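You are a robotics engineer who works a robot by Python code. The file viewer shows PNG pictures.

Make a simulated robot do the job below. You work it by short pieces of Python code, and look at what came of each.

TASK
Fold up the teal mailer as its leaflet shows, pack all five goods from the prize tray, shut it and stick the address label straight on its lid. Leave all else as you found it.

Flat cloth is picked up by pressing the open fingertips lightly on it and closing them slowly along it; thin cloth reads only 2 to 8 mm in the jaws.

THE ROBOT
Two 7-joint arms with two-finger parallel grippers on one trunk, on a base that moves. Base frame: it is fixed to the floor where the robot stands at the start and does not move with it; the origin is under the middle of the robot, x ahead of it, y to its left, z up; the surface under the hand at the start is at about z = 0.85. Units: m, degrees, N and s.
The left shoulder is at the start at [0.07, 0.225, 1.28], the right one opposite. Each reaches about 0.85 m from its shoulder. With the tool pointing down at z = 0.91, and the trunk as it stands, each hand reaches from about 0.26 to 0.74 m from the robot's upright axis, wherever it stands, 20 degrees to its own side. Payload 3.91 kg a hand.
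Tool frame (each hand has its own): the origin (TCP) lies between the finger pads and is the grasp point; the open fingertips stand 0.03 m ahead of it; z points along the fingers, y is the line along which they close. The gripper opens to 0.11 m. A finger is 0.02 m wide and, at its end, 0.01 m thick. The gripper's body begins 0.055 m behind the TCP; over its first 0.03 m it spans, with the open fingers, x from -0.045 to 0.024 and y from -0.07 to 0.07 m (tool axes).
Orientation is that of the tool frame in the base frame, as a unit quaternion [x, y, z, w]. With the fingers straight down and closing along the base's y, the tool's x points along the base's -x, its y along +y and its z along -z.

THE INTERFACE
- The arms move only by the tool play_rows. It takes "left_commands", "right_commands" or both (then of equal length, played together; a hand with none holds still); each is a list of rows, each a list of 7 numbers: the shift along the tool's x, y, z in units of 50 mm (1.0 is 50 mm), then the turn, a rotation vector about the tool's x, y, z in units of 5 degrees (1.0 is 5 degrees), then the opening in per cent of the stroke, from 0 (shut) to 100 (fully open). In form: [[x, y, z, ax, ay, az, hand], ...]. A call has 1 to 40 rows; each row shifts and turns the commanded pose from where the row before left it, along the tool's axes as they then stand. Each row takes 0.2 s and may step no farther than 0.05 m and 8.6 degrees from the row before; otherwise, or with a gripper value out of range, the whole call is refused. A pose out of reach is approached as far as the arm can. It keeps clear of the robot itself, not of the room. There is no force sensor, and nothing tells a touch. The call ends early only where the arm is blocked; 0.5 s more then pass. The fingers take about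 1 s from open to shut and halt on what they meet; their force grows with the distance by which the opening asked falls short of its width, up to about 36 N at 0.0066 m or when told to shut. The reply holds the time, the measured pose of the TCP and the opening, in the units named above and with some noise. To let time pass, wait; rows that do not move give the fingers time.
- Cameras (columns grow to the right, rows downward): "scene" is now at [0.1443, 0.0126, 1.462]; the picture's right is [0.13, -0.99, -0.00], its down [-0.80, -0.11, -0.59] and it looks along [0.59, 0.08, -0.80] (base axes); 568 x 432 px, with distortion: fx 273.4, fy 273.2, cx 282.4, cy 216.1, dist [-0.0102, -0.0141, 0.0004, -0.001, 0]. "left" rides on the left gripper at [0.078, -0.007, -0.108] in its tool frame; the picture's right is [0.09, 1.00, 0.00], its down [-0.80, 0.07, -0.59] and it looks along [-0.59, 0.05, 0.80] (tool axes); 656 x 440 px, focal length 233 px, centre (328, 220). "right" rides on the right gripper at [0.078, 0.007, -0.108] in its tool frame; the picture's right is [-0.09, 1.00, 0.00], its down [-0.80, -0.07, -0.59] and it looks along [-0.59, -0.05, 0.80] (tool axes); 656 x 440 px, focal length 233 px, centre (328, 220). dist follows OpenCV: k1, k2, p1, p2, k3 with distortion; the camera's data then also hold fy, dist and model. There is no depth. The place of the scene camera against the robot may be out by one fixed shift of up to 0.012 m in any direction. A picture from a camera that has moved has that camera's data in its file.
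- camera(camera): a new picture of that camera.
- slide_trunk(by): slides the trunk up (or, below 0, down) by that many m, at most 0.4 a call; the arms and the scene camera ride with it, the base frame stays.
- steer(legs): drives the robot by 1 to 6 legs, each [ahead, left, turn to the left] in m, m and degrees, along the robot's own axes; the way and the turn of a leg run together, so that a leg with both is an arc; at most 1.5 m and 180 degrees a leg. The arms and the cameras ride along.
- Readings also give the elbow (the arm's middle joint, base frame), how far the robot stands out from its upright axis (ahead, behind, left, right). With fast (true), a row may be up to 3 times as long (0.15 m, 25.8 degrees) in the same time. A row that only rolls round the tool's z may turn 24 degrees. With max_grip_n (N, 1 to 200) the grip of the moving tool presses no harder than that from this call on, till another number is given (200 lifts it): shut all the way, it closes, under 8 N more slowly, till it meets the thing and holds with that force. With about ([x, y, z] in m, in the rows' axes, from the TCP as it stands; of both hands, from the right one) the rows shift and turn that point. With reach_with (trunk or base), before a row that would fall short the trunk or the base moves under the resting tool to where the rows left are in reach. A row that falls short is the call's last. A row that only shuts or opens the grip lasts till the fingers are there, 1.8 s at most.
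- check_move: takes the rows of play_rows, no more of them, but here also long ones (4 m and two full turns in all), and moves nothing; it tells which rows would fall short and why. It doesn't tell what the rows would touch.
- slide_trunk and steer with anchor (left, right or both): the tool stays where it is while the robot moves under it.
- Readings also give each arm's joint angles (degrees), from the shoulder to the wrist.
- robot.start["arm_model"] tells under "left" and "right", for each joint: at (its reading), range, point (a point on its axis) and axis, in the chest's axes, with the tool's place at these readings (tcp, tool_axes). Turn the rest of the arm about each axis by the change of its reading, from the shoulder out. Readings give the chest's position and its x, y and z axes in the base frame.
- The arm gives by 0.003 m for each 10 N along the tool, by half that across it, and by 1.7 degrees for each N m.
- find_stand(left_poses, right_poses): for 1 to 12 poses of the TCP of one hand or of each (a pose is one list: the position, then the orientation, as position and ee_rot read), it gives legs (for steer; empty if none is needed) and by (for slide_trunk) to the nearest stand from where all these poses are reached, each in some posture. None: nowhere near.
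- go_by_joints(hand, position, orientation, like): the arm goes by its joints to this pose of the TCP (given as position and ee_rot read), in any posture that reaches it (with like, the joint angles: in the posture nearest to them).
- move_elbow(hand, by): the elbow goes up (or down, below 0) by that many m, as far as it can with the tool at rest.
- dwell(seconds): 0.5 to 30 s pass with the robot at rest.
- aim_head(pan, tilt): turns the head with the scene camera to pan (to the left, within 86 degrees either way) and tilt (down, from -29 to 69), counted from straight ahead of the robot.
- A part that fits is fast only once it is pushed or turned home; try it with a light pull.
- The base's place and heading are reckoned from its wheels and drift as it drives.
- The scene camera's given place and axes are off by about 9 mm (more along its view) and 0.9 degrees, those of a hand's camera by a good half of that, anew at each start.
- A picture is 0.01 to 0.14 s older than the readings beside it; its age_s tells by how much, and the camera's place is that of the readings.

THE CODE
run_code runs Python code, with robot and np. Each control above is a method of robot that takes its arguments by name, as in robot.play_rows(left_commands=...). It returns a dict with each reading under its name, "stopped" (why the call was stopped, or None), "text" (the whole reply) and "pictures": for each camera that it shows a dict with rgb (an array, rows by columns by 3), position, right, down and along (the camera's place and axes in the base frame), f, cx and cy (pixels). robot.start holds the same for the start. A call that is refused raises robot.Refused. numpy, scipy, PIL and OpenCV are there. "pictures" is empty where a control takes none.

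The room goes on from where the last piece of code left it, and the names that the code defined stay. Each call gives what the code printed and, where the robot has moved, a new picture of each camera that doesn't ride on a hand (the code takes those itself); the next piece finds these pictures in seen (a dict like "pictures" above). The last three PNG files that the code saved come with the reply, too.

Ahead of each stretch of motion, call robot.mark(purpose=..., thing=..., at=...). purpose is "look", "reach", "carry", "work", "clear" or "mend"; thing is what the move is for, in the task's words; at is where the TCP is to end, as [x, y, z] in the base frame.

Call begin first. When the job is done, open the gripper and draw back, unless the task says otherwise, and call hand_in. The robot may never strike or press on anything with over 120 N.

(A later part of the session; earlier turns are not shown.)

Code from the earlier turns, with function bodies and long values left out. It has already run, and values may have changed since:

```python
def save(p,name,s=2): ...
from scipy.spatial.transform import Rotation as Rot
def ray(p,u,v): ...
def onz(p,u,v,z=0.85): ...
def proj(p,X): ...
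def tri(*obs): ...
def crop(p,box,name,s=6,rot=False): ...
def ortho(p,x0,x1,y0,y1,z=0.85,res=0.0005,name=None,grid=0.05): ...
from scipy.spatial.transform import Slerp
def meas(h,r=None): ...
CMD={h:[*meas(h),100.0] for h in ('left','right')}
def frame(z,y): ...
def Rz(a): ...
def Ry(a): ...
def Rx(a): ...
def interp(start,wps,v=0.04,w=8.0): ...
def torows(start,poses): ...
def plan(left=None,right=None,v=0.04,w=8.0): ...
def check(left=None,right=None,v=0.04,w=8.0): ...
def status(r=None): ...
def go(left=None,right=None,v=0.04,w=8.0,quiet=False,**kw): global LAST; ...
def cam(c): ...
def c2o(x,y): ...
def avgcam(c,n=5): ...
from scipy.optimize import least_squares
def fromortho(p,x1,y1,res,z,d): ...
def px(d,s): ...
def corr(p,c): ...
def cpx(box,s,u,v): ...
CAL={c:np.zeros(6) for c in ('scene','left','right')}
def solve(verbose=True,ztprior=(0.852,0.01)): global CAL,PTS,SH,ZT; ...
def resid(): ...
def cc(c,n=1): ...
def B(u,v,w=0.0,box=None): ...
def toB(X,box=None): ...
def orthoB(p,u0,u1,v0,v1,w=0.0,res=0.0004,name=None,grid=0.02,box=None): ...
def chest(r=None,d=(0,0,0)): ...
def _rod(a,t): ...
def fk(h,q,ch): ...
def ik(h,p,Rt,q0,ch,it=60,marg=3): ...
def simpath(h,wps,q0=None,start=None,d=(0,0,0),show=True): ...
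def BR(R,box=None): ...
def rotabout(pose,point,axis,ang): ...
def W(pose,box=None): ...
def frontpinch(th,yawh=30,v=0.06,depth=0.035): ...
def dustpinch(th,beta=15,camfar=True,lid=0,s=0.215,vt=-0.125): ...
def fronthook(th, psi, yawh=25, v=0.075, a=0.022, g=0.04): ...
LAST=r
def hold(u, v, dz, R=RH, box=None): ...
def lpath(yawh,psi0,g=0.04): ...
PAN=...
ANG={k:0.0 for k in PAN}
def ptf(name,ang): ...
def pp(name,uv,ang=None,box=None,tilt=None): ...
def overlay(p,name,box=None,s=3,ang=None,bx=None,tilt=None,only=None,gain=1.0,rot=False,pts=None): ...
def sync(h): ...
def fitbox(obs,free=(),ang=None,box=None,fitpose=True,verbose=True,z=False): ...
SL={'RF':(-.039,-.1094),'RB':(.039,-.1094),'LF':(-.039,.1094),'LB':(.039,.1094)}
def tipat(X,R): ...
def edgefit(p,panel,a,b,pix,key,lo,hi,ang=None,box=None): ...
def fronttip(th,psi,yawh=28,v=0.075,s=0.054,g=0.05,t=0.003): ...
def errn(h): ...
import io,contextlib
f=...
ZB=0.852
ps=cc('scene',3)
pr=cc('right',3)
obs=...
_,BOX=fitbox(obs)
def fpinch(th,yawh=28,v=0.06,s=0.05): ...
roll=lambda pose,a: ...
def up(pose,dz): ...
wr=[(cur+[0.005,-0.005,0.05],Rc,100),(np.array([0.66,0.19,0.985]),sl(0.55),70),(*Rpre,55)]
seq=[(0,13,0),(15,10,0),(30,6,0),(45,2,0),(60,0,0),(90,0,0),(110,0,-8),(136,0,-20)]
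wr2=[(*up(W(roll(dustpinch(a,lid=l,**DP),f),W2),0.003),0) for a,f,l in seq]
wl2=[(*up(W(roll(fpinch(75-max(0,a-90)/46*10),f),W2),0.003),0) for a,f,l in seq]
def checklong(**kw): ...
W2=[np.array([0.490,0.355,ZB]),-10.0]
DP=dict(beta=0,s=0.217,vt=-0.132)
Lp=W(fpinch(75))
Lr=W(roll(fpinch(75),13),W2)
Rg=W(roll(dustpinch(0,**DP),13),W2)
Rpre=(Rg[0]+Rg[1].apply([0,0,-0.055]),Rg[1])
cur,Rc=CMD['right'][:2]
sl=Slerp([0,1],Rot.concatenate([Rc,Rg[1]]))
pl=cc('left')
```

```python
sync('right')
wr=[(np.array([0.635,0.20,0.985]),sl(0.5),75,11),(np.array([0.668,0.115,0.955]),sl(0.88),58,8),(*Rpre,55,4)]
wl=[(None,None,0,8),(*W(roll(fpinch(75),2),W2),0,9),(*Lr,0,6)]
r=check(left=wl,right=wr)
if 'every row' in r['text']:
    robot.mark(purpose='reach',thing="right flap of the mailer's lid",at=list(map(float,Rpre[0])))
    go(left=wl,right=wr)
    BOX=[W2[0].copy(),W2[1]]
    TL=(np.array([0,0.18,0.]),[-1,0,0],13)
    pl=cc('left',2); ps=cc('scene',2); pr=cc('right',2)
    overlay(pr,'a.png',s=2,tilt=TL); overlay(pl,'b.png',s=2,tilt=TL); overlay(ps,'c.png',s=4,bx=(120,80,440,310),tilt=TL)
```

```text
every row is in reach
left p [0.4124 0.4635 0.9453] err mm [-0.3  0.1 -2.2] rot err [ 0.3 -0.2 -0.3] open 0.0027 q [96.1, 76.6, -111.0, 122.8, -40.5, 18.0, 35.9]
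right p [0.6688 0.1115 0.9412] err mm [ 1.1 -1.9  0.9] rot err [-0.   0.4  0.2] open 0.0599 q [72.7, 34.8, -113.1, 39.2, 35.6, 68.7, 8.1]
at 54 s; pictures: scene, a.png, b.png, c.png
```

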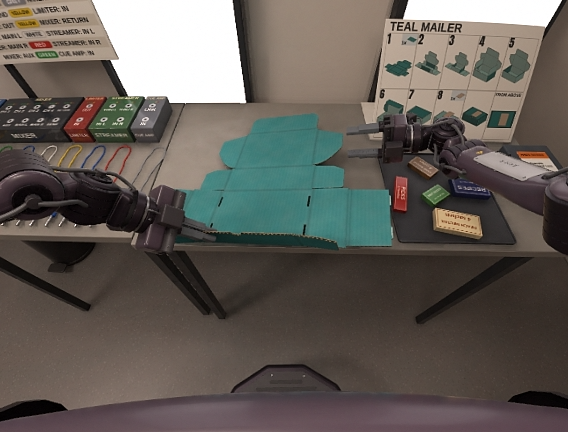

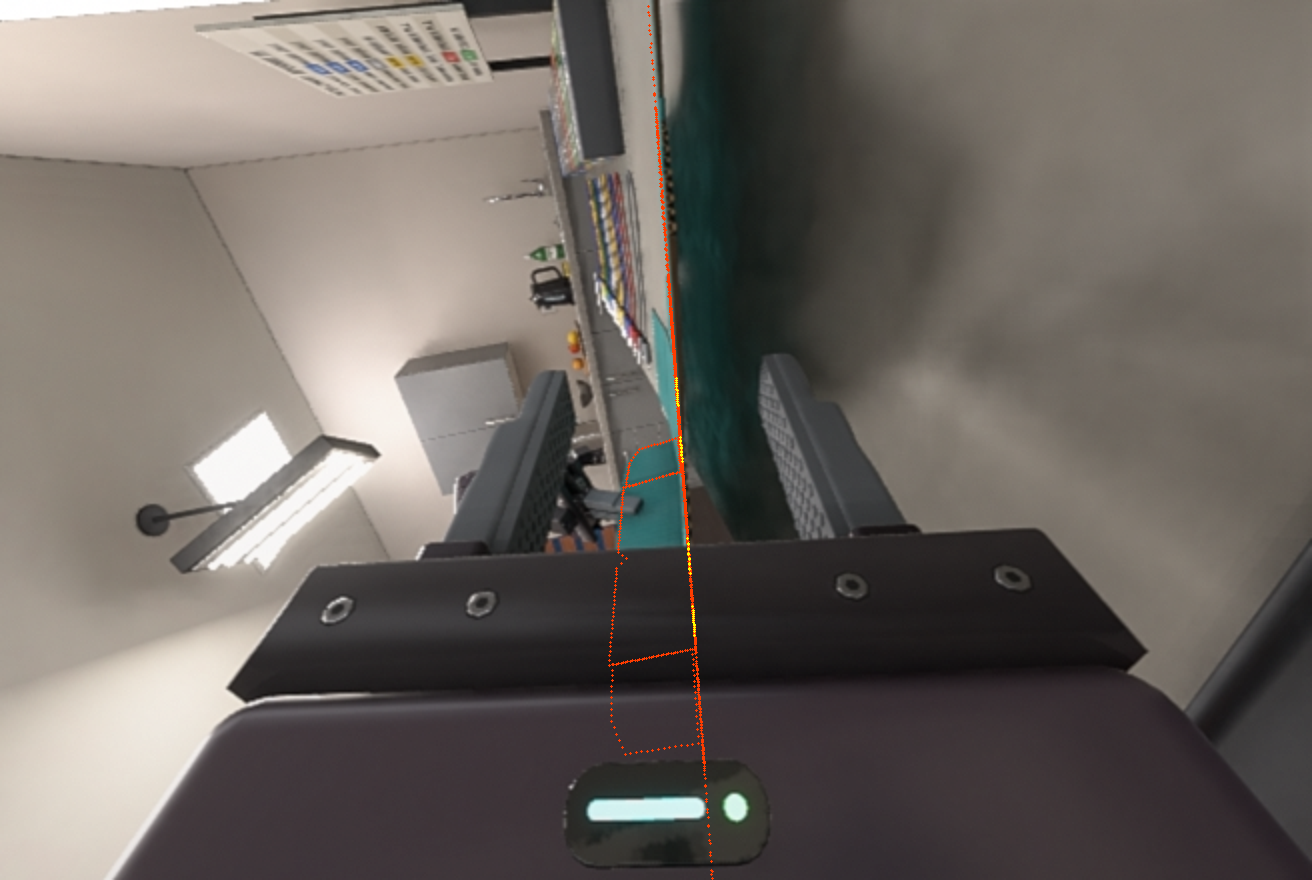

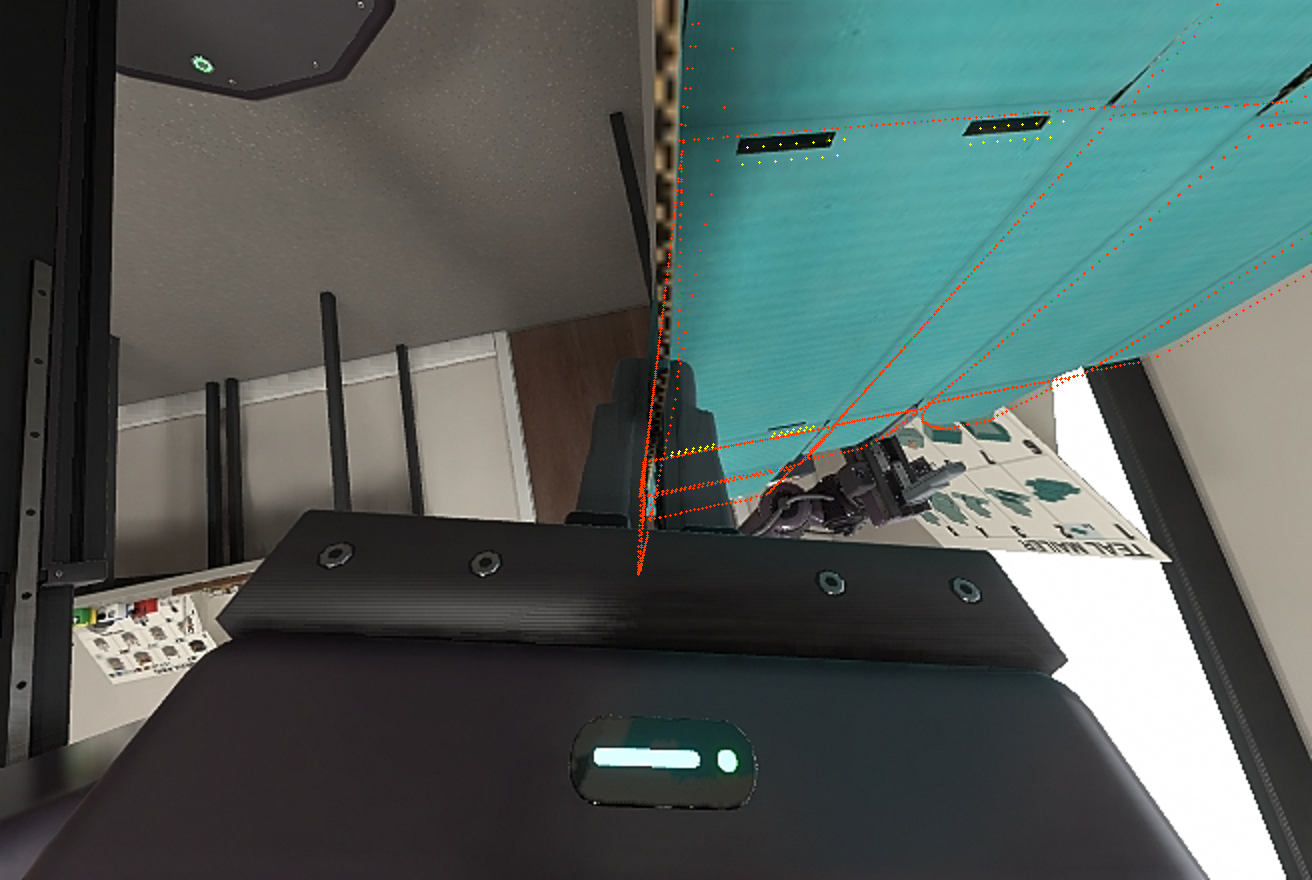

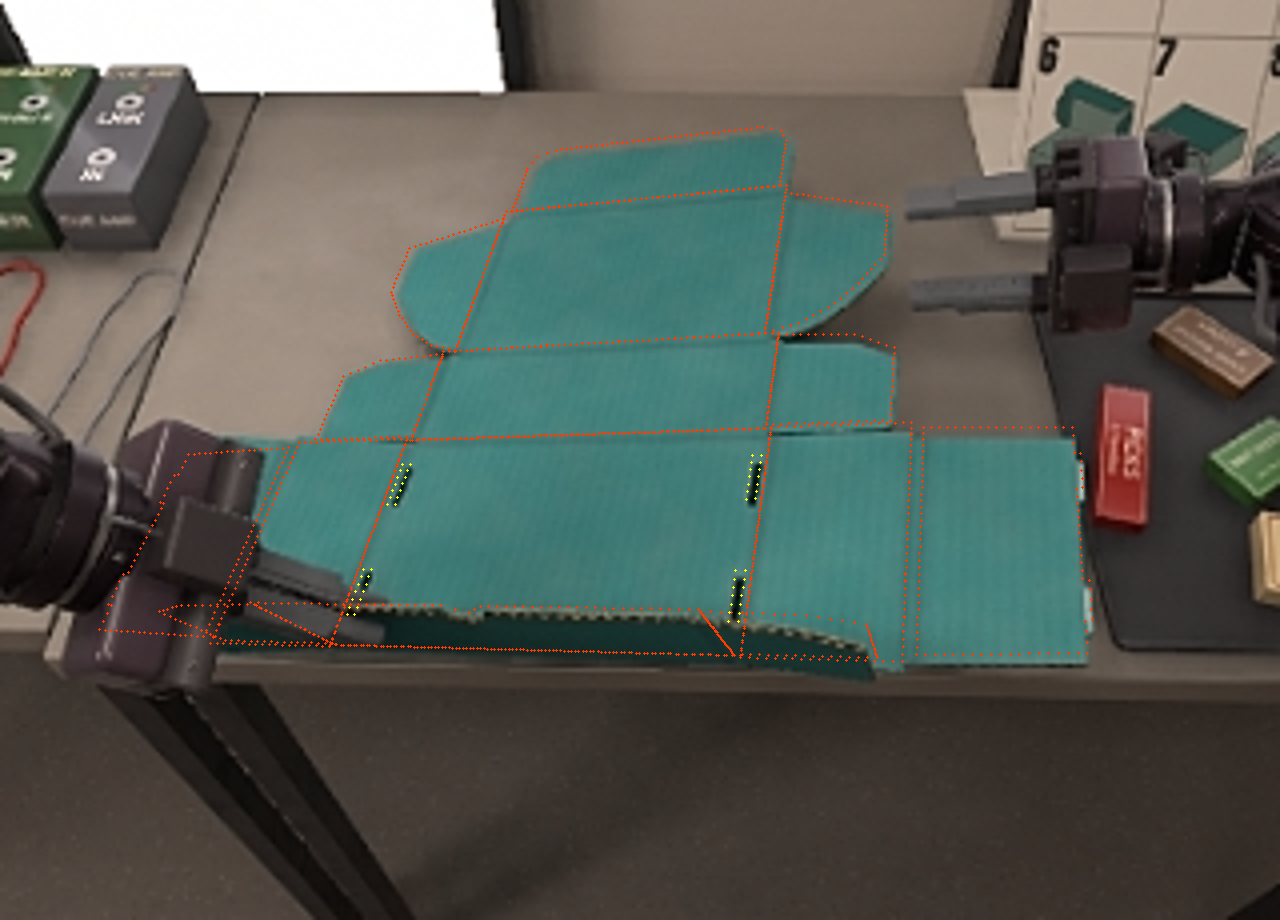

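```python
robot.mark(purpose='reach',thing="right flap of the mailer's lid",at=list(map(float,Rg[0])))
go(right=[(Rg[0]+[0,0,-0.002],Rg[1],22,3),(None,None,0,1)],max_grip_n=200)
def chain(a,f,l,dz=0.004,F=None):
    F=75-max(0,a-90)/46*10 if F is None else F
    return up(W(roll(fpinch(F),f)),dz),up(W(roll(dustpinch(a,lid=l,**DP),f)),dz)
def chainpath(aa):
    L=[];R=[]
    for a in aa:
        f=float(np.interp(a,[0,10,50],[13,12,0])); l=float(np.interp(a,[90,136],[0,-18])); dz=float(np.interp(a,[0,20],[0.0,0.004]))
        l_,r_=chain(a,f,l,dz); r_=up(r_,float(np.interp(a,[0,30],[-0.002,-0.001]))); L.append((*l_,0,1)); R.append((*r_,0,1))
    return L,R
if 0.001<LAST['right_opening']<0.005:
    wl,wr=chainpath(np.arange(6,91,6))
    robot.mark(purpose='work',thing='back wall of the mailer',at=list(map(float,wr[-1][0])))
    go(left=wl,right=wr)
    ANG['K']=90
    pl=cc('left',2); ps=cc('scene',2); pr=cc('right',2)
    overlay(pr,'a.png',s=2); overlay(pl,'b.png',s=2); overlay(ps,'c.png',s=4,bx=(120,50,440,290))
```

```text
left p [0.4134 0.4629 0.9463] err mm [ 0.7 -0.5 -1.2] rot err [ 0.2 -0.3 -0.4] open 0.0027 q [96.1, 76.8, -111.0, 122.7, -40.4, 18.2, 35.8]
right p [0.6784 0.1657 0.9282] err mm [ 1.3 -0.5  2.2] rot err [0.1 0.1 0.3] open 0.002 q [71.8, 28.3, -114.8, 36.4, 36.2, 64.3, 8.8]
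left p [0.4087 0.446  0.9267] err mm [-0.7  1.6 -2.9] rot err [ 0.6  0.3 -0.8] open 0.0027 q [98.9, 67.8, -111.8, 125.7, -47.7, 4.7, 42.0]
right p [0.5371 0.1804 1.0006] err mm [ 1.4 -2.   2.6] rot err [ 0.  -0.4 -0.5] open 0.0022 q [93.4, 51.6, -139.4, 89.3, 49.2, 41.4, -86.9]
at 59 s; pictures: scene, a.png, b.png, c.png
```

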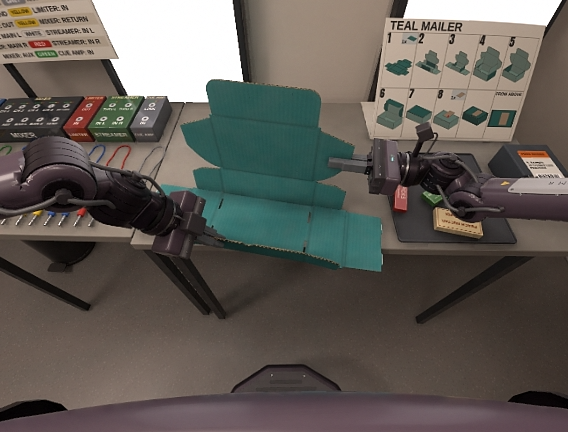

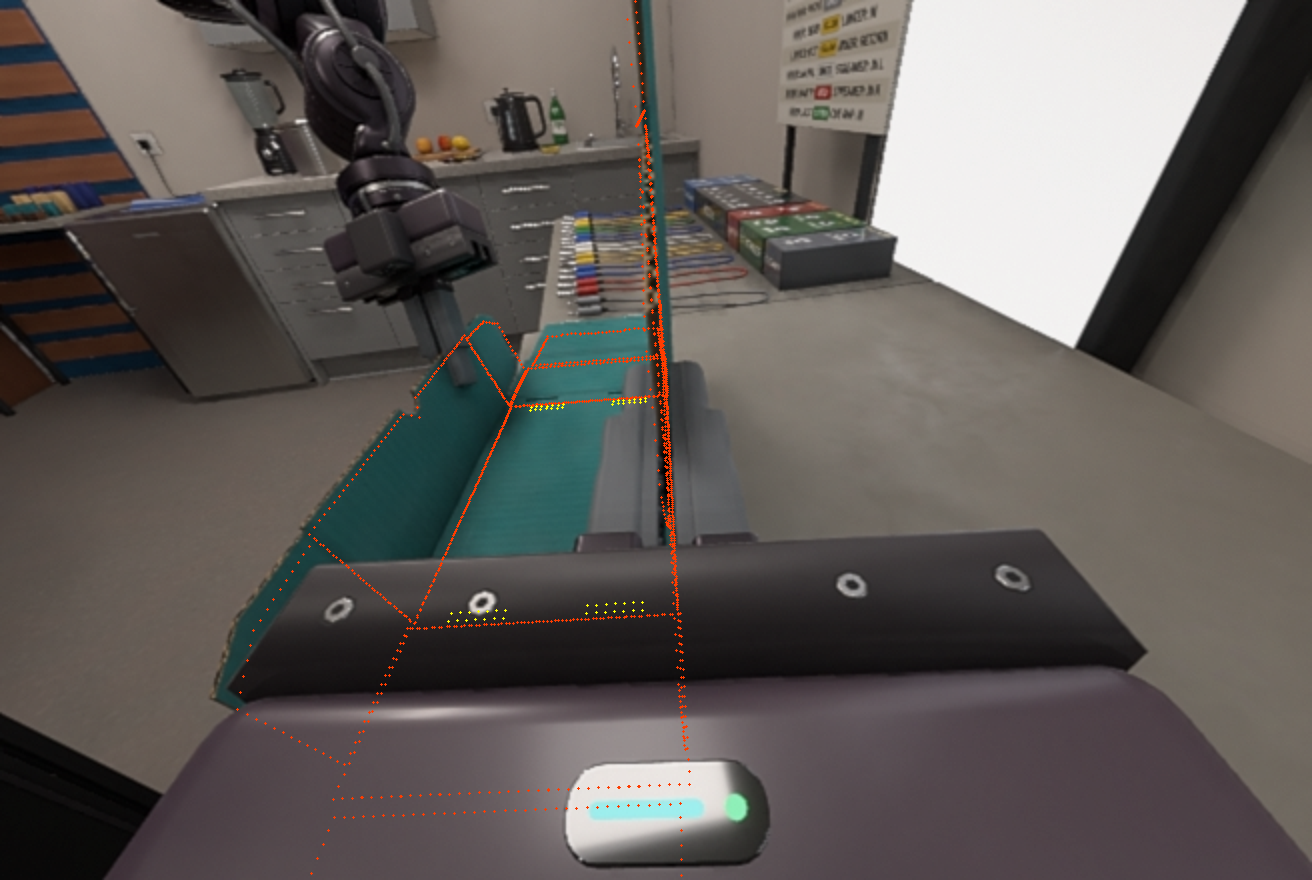

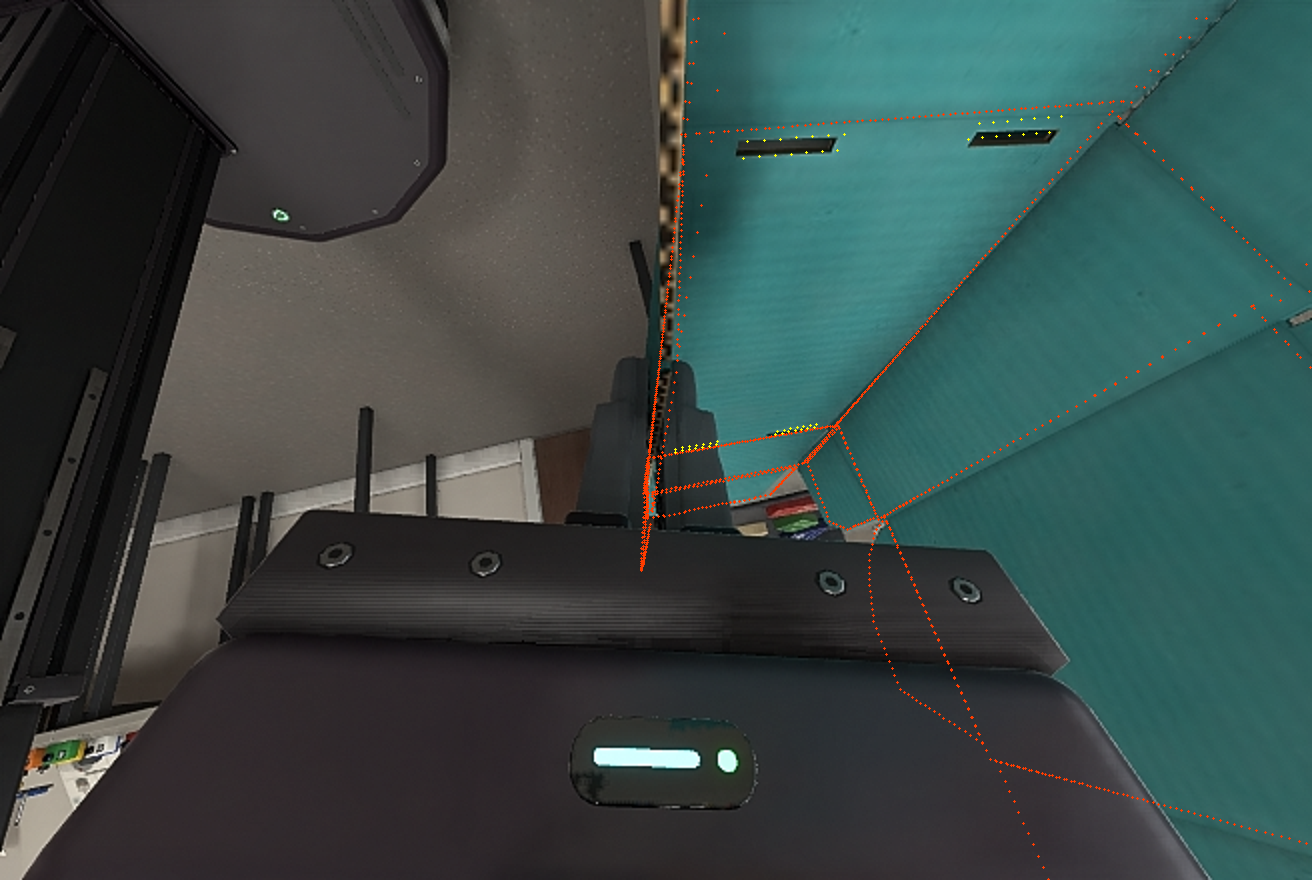

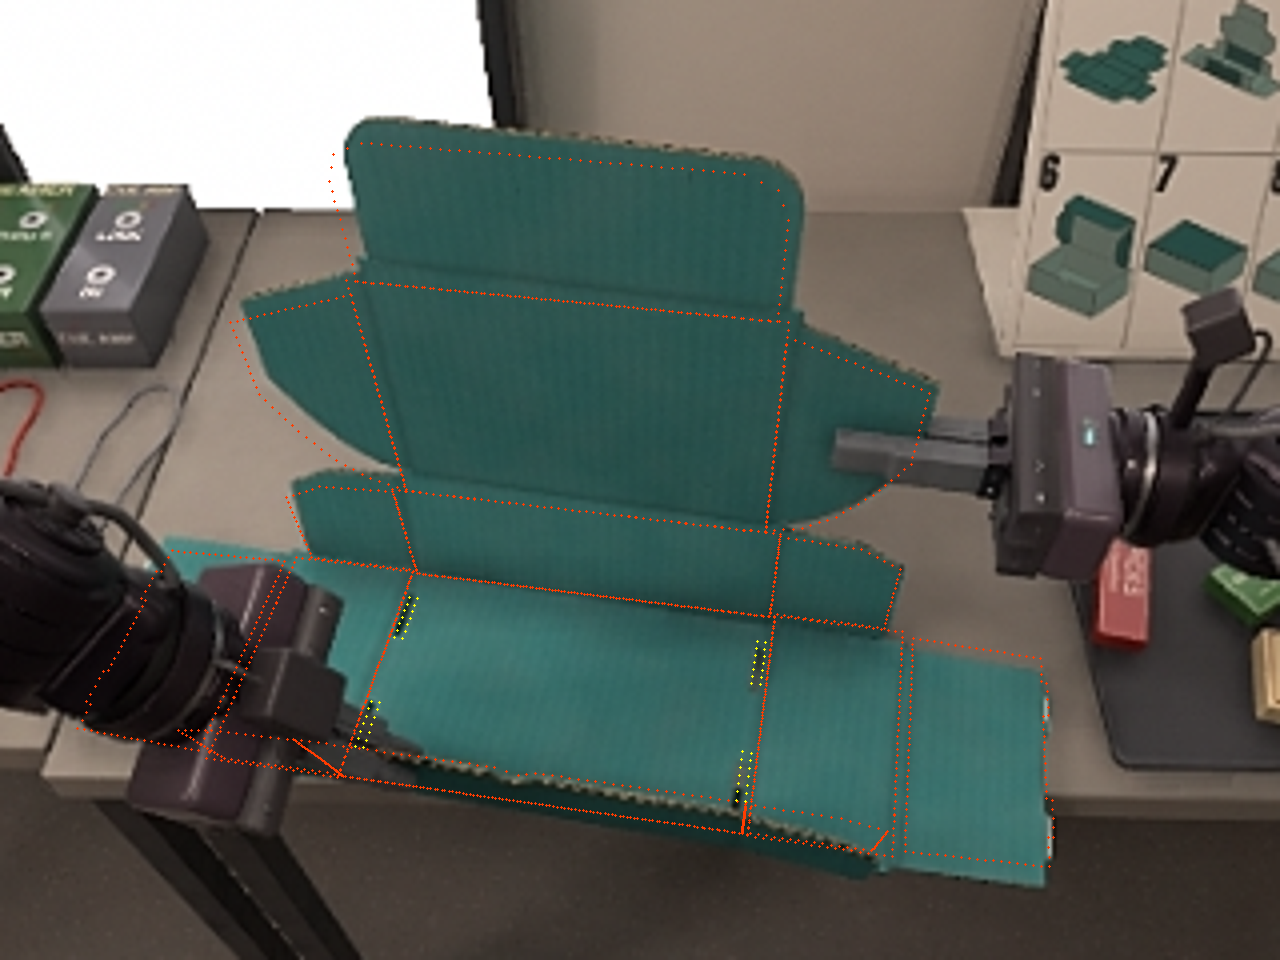

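```python
def chainpath2(aa,dzr=0.001):
    L=[];R=[]
    for a in aa:
        l=float(np.interp(a,[90,136],[0,-18]))
        l_,r_=chain(a,0,l,0.004); r_=up(r_,dzr-0.004); L.append((*l_,0,1)); R.append((*r_,0,1))
    return L,R
wl,wr=chainpath2(np.arange(96,133,6))
r=check(left=wl,right=wr)
robot.mark(purpose='work',thing='back wall of the mailer',at=list(map(float,wr[-1][0])))
go(left=wl,right=wr)
A1=dict(ANG,K=132,lid=-16.4,F=66)
pl=cc('left',2); ps=cc('scene',2); pr=cc('right',2)
overlay(pr,'a.png',s=2,ang=A1); overlay(pl,'b.png',s=2,ang=A1); overlay(ps,'c.png',s=4,bx=(120,80,440,320),ang=A1)
```

```text
every row is in reach
left p [0.3976 0.4479 0.9259] err mm [-0.5  1.5  0.6] rot err [ 0.7  0.1 -0.4] open 0.0027 q [95.5, 74.2, -113.8, 131.4, -39.4, -4.7, 33.7]
right p [0.4554 0.1968 0.9792] err mm [-1.4  0.5  9. ] rot err [ 0.3 -1.1 -0.4] open 0.0025 q [90.5, 60.3, -139.5, 104.9, 39.9, 39.1, -130.2]
at 61 s; pictures: scene, a.png, b.png, c.png
```

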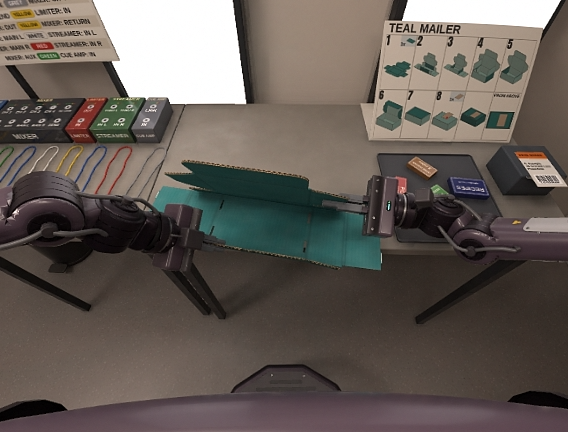

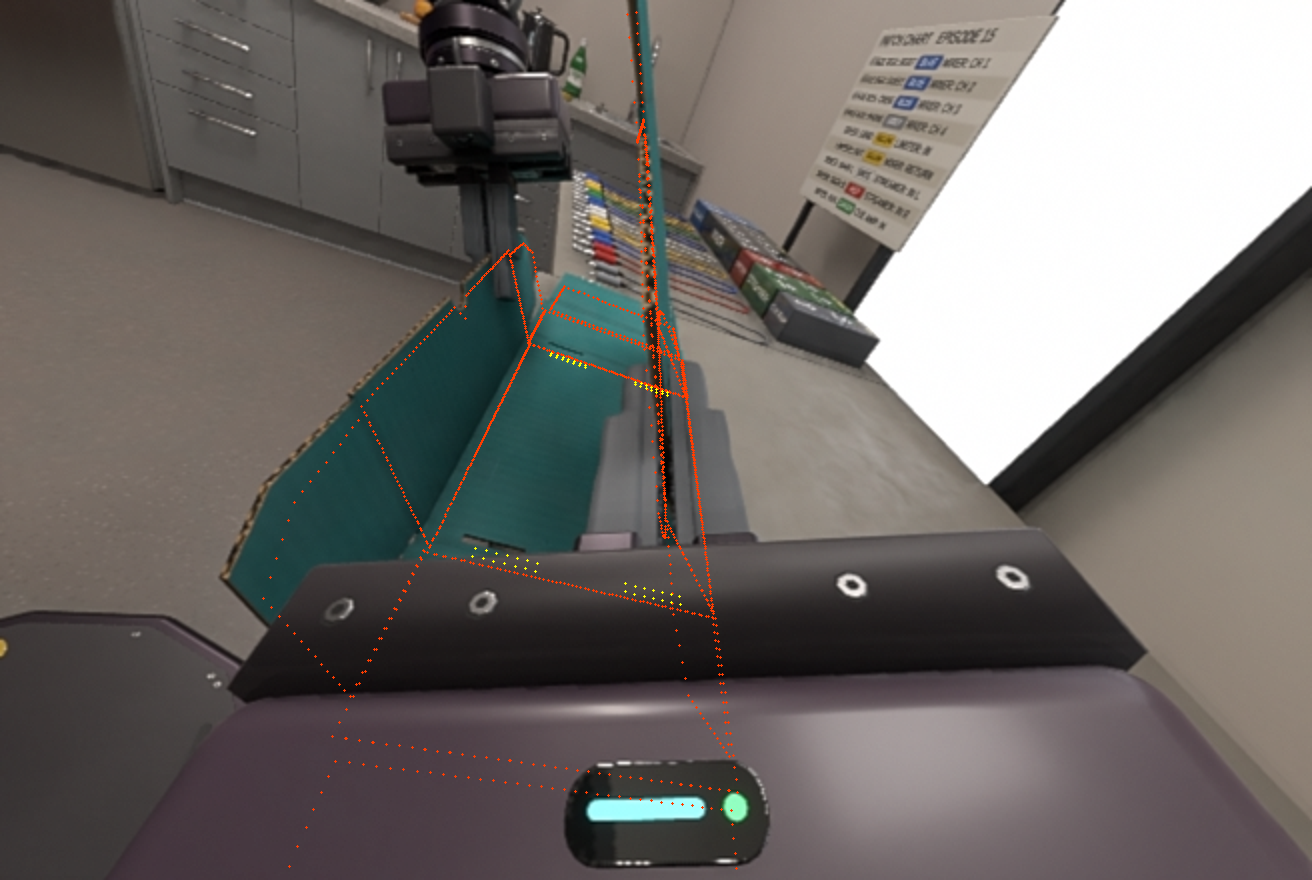

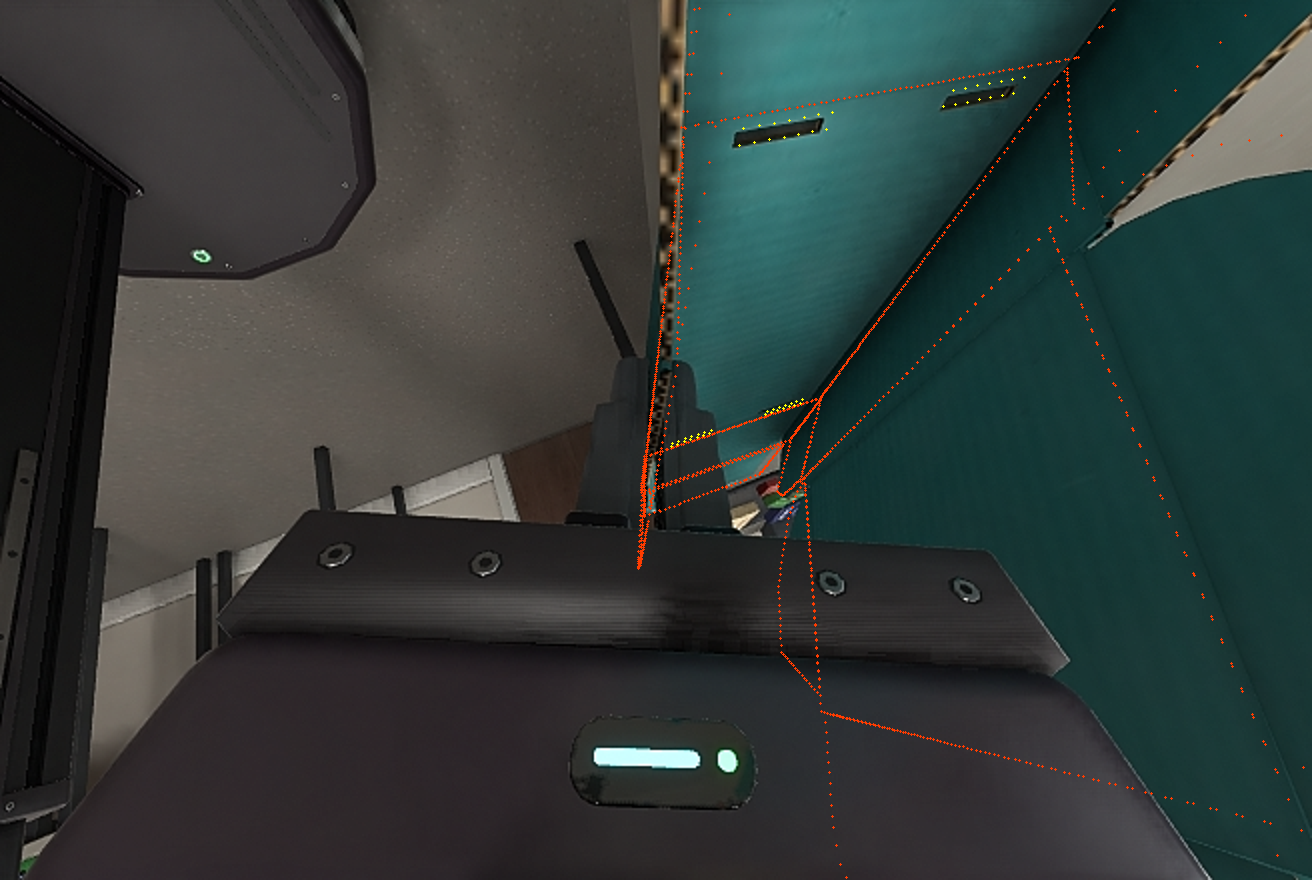

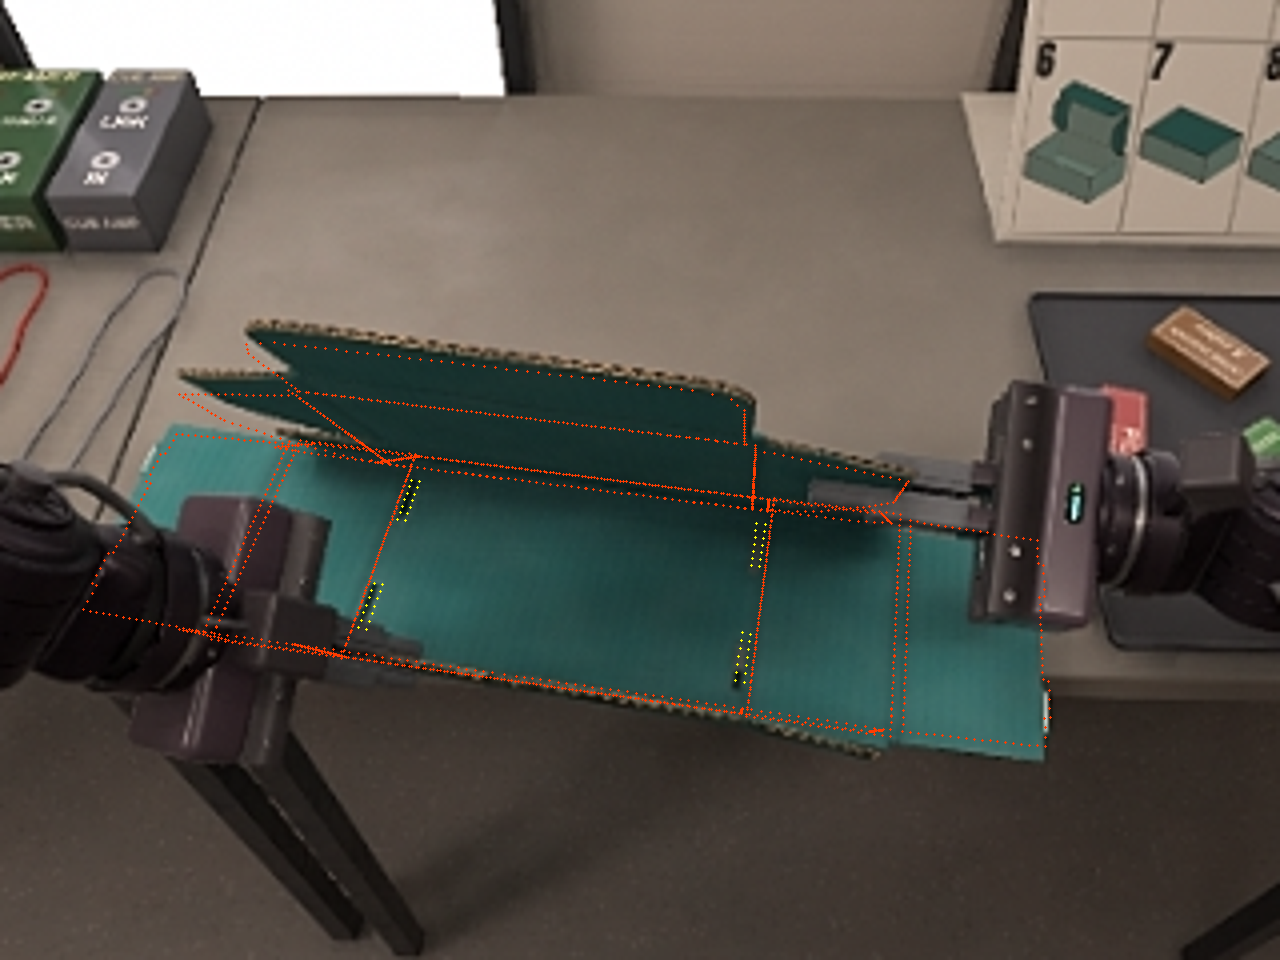

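```python
def pp6(name,uv,ang,T):
    R,t=ptf(name,ang); X=np.atleast_2d(np.array(uv,float))
    if X.shape[1]==2: X=np.c_[X,np.zeros(len(X))]
    return T[0]+T[1].apply(X@R.T+t)
def fit6(obs,free=(),ang=None,sig=(20,20,20,10,10,10),edges=()):
    ang=dict(ang or ANG)
    def un(x):
        a=dict(ang); a.update(zip(free,x[6:])); return a,(BOX[0]+x[:3]*0.001,Rz(BOX[1]+x[5])*Rx(x[3])*Ry(x[4]))
    def res(x):
        a,T=un(x); r=list(np.ravel([proj(p,pp6(n,uv,a,T))[0]-np.array(q) for p,n,uv,q in obs]))
        for p,n,e0,e1,q in edges:
            w=proj(p,pp6(n,[e0,e1],a,T)); d=w[1]-w[0]; r.append(np.cross(d/np.linalg.norm(d),np.array(q)-w[0]))
        return np.r_[r,x[:6]/np.array(sig),(x[6:]-[ang[k] for k in free])/60]
    s=least_squares(res,np.r_[np.zeros(6),[ang[k] for k in free]],loss='soft_l1')
    a,T=un(s.x); n=2*len(obs)+len(edges)
    print('c',T[0],'roll,pitch',np.round(s.x[3:5],1),'yaw',round(BOX[1]+s.x[5],1),{k:round(float(a[k]),1) for k in free},'res',np.round(s.fun[:n],1).tolist())
    return a,[T[0],BOX[1]+s.x[5]]
c2=lambda u,v: cpx((0,0),2,u,v)
cs=lambda u,v: cpx((120,80),4,u,v)
obs=[(pl,'base',SL['LF'],c2(778,132)),(pl,'base',SL['LB'],c2(978,97)),(pl,'lid',(.152,.104),c2(1090,247)),(pl,'base',SL['RB'],c2(785,407)),
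(pr,'base',SL['LF'],c2(567,348)),(pr,'base',SL['RF'],c2(495,543)),(pr,'iL',(-.068,.276),c2(567,273)),
(ps,'iR',(-.068,-.276),cs(1043,760)),(ps,'iL',(.068,.276),cs(170,425)),(ps,'dL',(.262,.173),cs(179,377)),(ps,'base',SL['LB'],cs(405,500)),(ps,'dR',(.262,-.173),cs(915,475))]
_=fit6(obs,('K','lid'),A1)
print(LAST['chest position'],LAST['chest axes'])
```

```text
c [0.4843 0.3578 0.8551] roll,pitch [0.9 2.8] yaw -10.6 {'K': 124.1, 'lid': -3.7} res [3.3, 2.8, 1.1, -1.4, -0.0, 0.1, -4.6, 0.5, -1.2, 1.2, -0.9, 2.5, -1.7, 1.5, -0.1, -0.2, 0.0, 2.1, -0.8, -0.4, -0.5, 0.8, -1.1, 0.2]
[0.0021, 0.303, 1.2138] [[1.0, 0.0028, -0.001], [-0.0028, 1.0, -0.0002], [0.001, 0.0002, 1.0]]
at 61 s; pictures: none, as the robot has not moved
```

```python
pl=cc('left',4); pr=cc('right',4); ps=cc('scene',4)
overlay(pl,'a.png',s=5,bx=(340,0,656,270),only=[],gain=1.6)
overlay(pr,'b.png',s=8,bx=(210,100,370,290),only=[],gain=1.8)
overlay(ps,'c.png',s=6,bx=(145,140,400,280),only=[],gain=1.8)
```

```text
at 61 s; pictures: a.png, b.png, c.png
```

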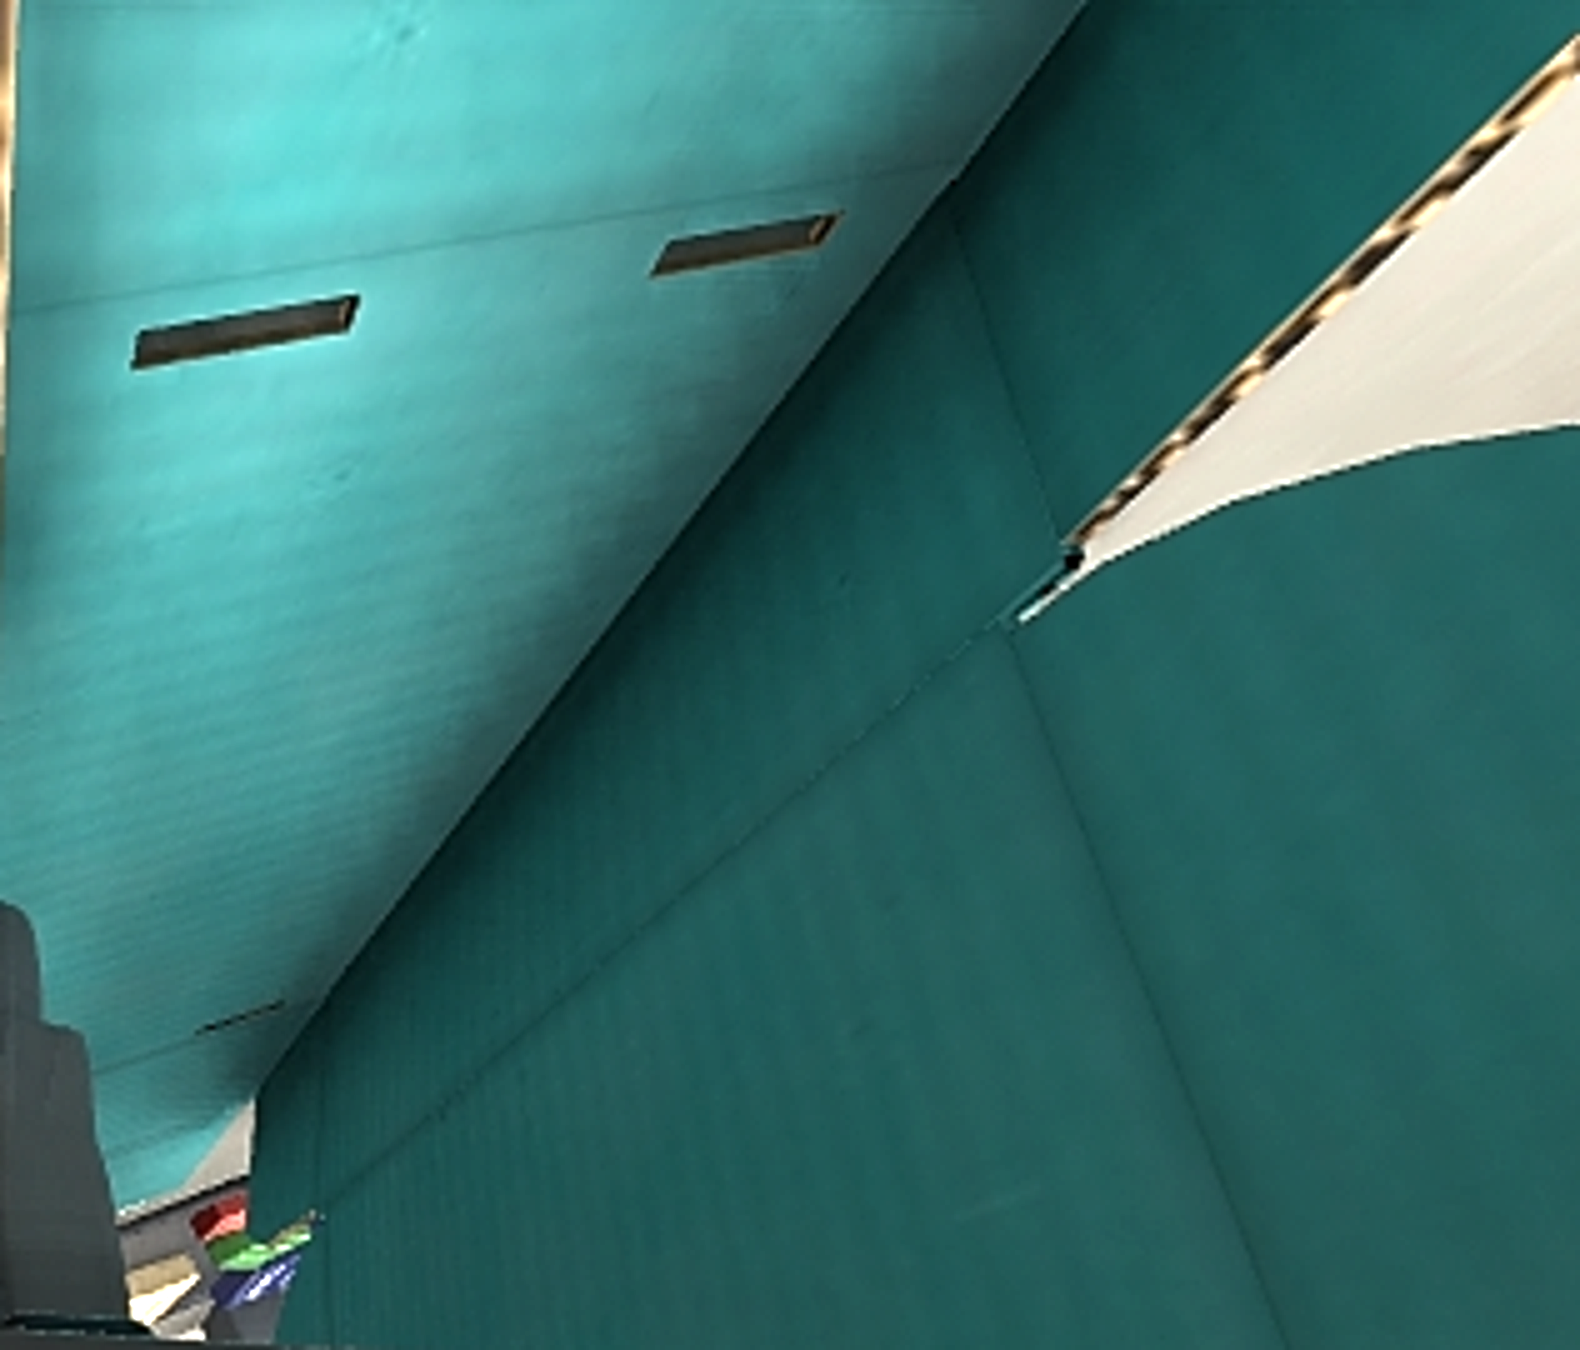

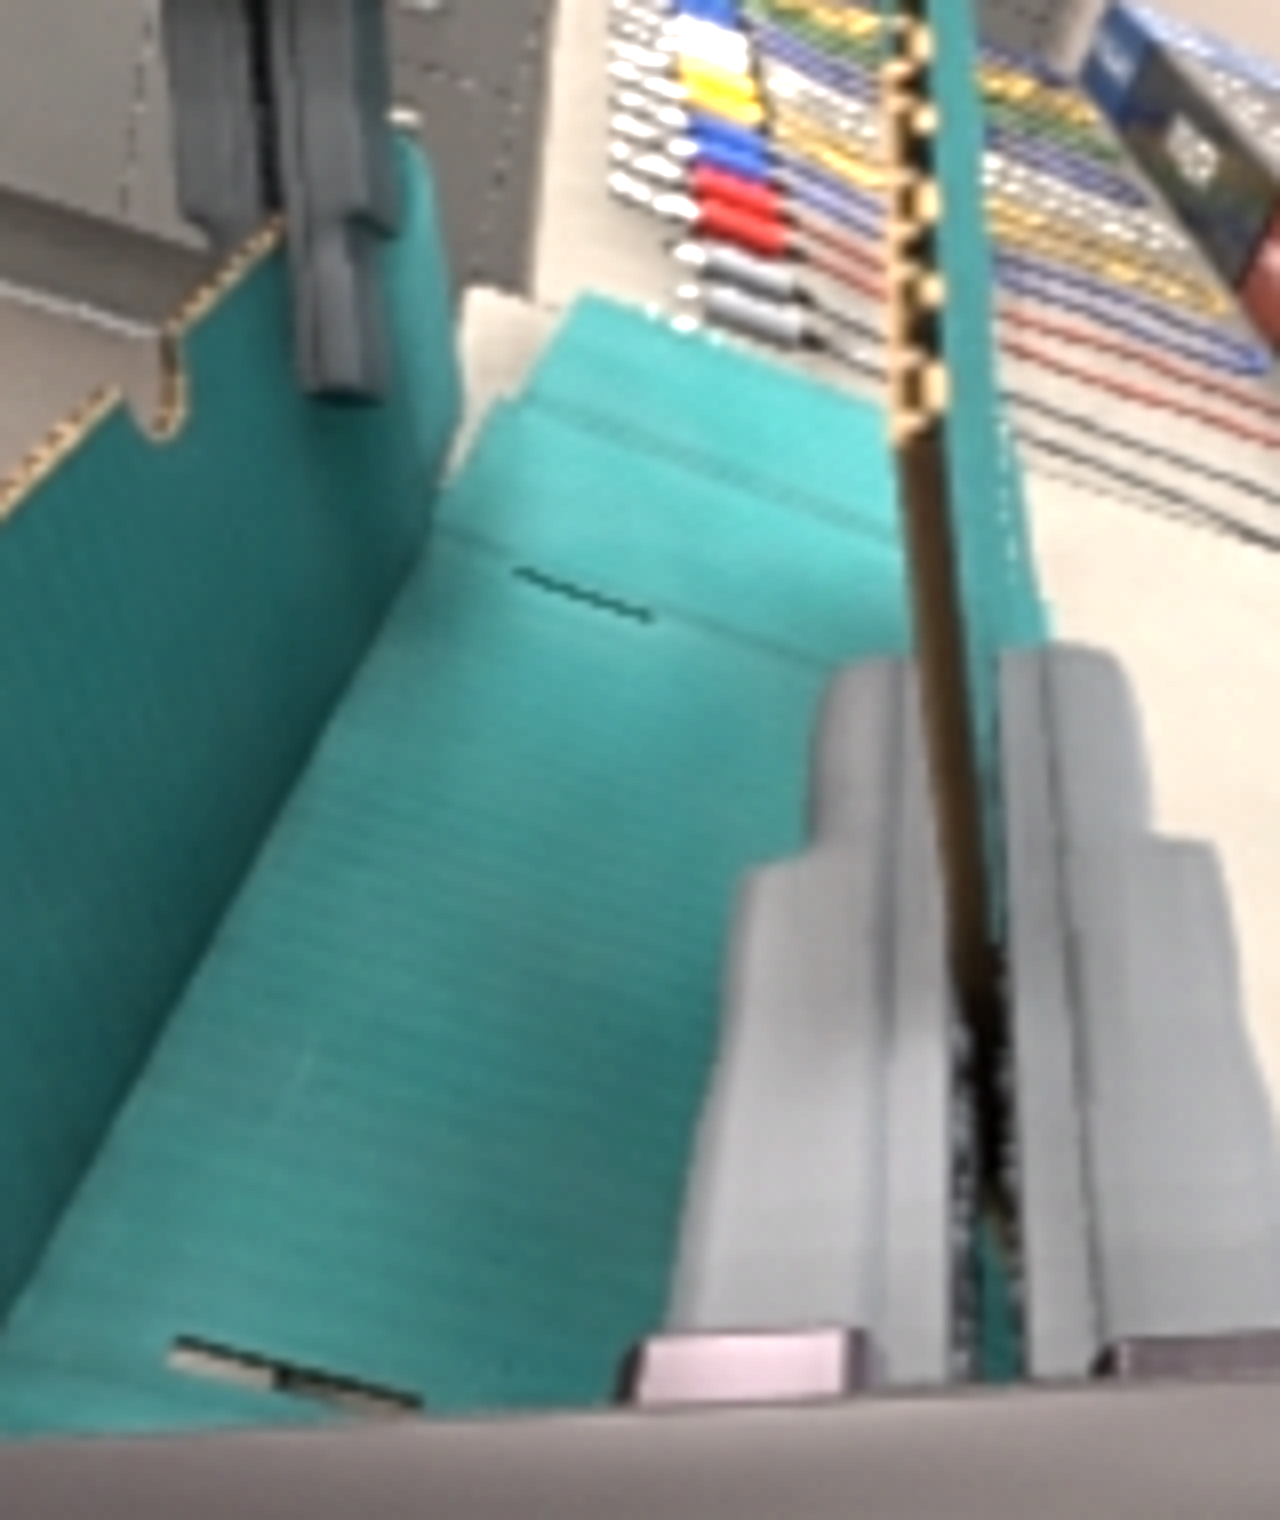

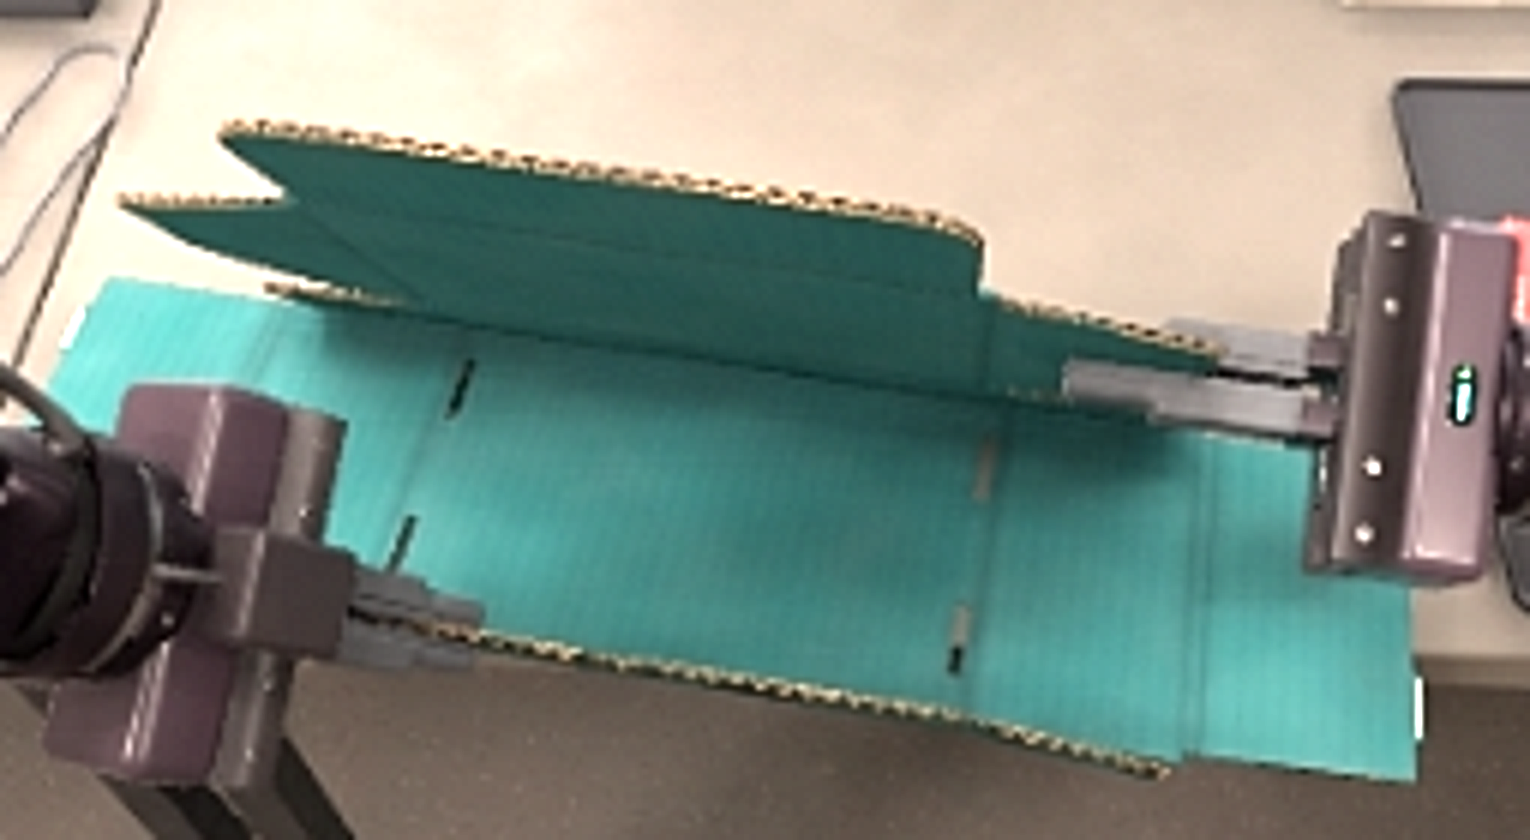

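```python
def ptf(name,ang):
    par,hp,ax,_=PAN[name]
    if par is None: return np.eye(3),np.zeros(3)
    R,t=ptf(par,ang); Q=_rod(np.array([*ax,0.]),np.radians(ang.get(name,0))); h=np.array([*hp,-0.0014])
    return R@Q,t+R@(h-Q@h)
a_=lambda u,v: cpx((340,0),5,u,v); b_=lambda u,v: cpx((210,100),8,u,v); s_=lambda u,v: cpx((145,140),6,u,v)
obs=[(pl,'base',SL['LF'],a_(246,332)),(pl,'base',SL['LB'],a_(745,244)),(pl,'lid',(.151,.104),a_(1004,622)),(pl,'base',SL['RB'],a_(240,1016)),(pl,'lid',(.151,-.104),a_(324,1210)),(pl,'K',(.149,.1125),a_(1062,545)),
(pr,'base',SL['LF'],b_(583,594)),(pr,'base',SL['RF'],b_(295,1378)),(pr,'iL',(-.068,.276),b_(583,291)),(pr,'F',(-.142,0),b_(158,438)),
(ps,'iR',(-.068,-.276),s_(1415,780)),(ps,'iL',(.068,.276),s_(106,278)),(ps,'base',SL['LB'],s_(460,388)),(ps,'base',SL['RB'],s_(985,467)),(ps,'base',SL['RF'],s_(958,638)),(ps,'dL',(.262,.173),s_(120,205)),(ps,'dR',(.262,-.173),s_(1222,358))]
_=fit6(obs,('K','lid','F','oL','dL','dR'),A1)
_=fit6(obs[:6],('K',),A1)
```

```text
c [0.4839 0.3572 0.8545] roll,pitch [0.9 1. ] yaw -10.6 {'K': 122.8, 'lid': -7.5, 'F': 65.9, 'oL': 2.5, 'dL': 3.8, 'dR': 4.2} res [0.9, 2.0, 0.8, 0.3, -0.7, -0.8, -0.1, 1.6, 0.7, -0.2, 0.6, -0.2, -0.9, 2.2, -1.0, 3.6, -0.5, 0.1, 0.0, 0.1, -0.2, 0.6, -1.0, -0.0, -0.7, 1.1, -0.4, 0.7, 0.1, 0.4, -0.7, -0.1, -0.8, -0.1]
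c [0.4843 0.3567 0.8525] roll,pitch [ 1.1 -0. ] yaw -10.7 {'K': 121.6} res [-0.1, -0.1, 0.3, 0.0, -0.7, -0.2, -0.5, 0.7, 0.6, -0.6, 0.4, 0.2]
at 61 s; pictures: none, as the robot has not moved
```

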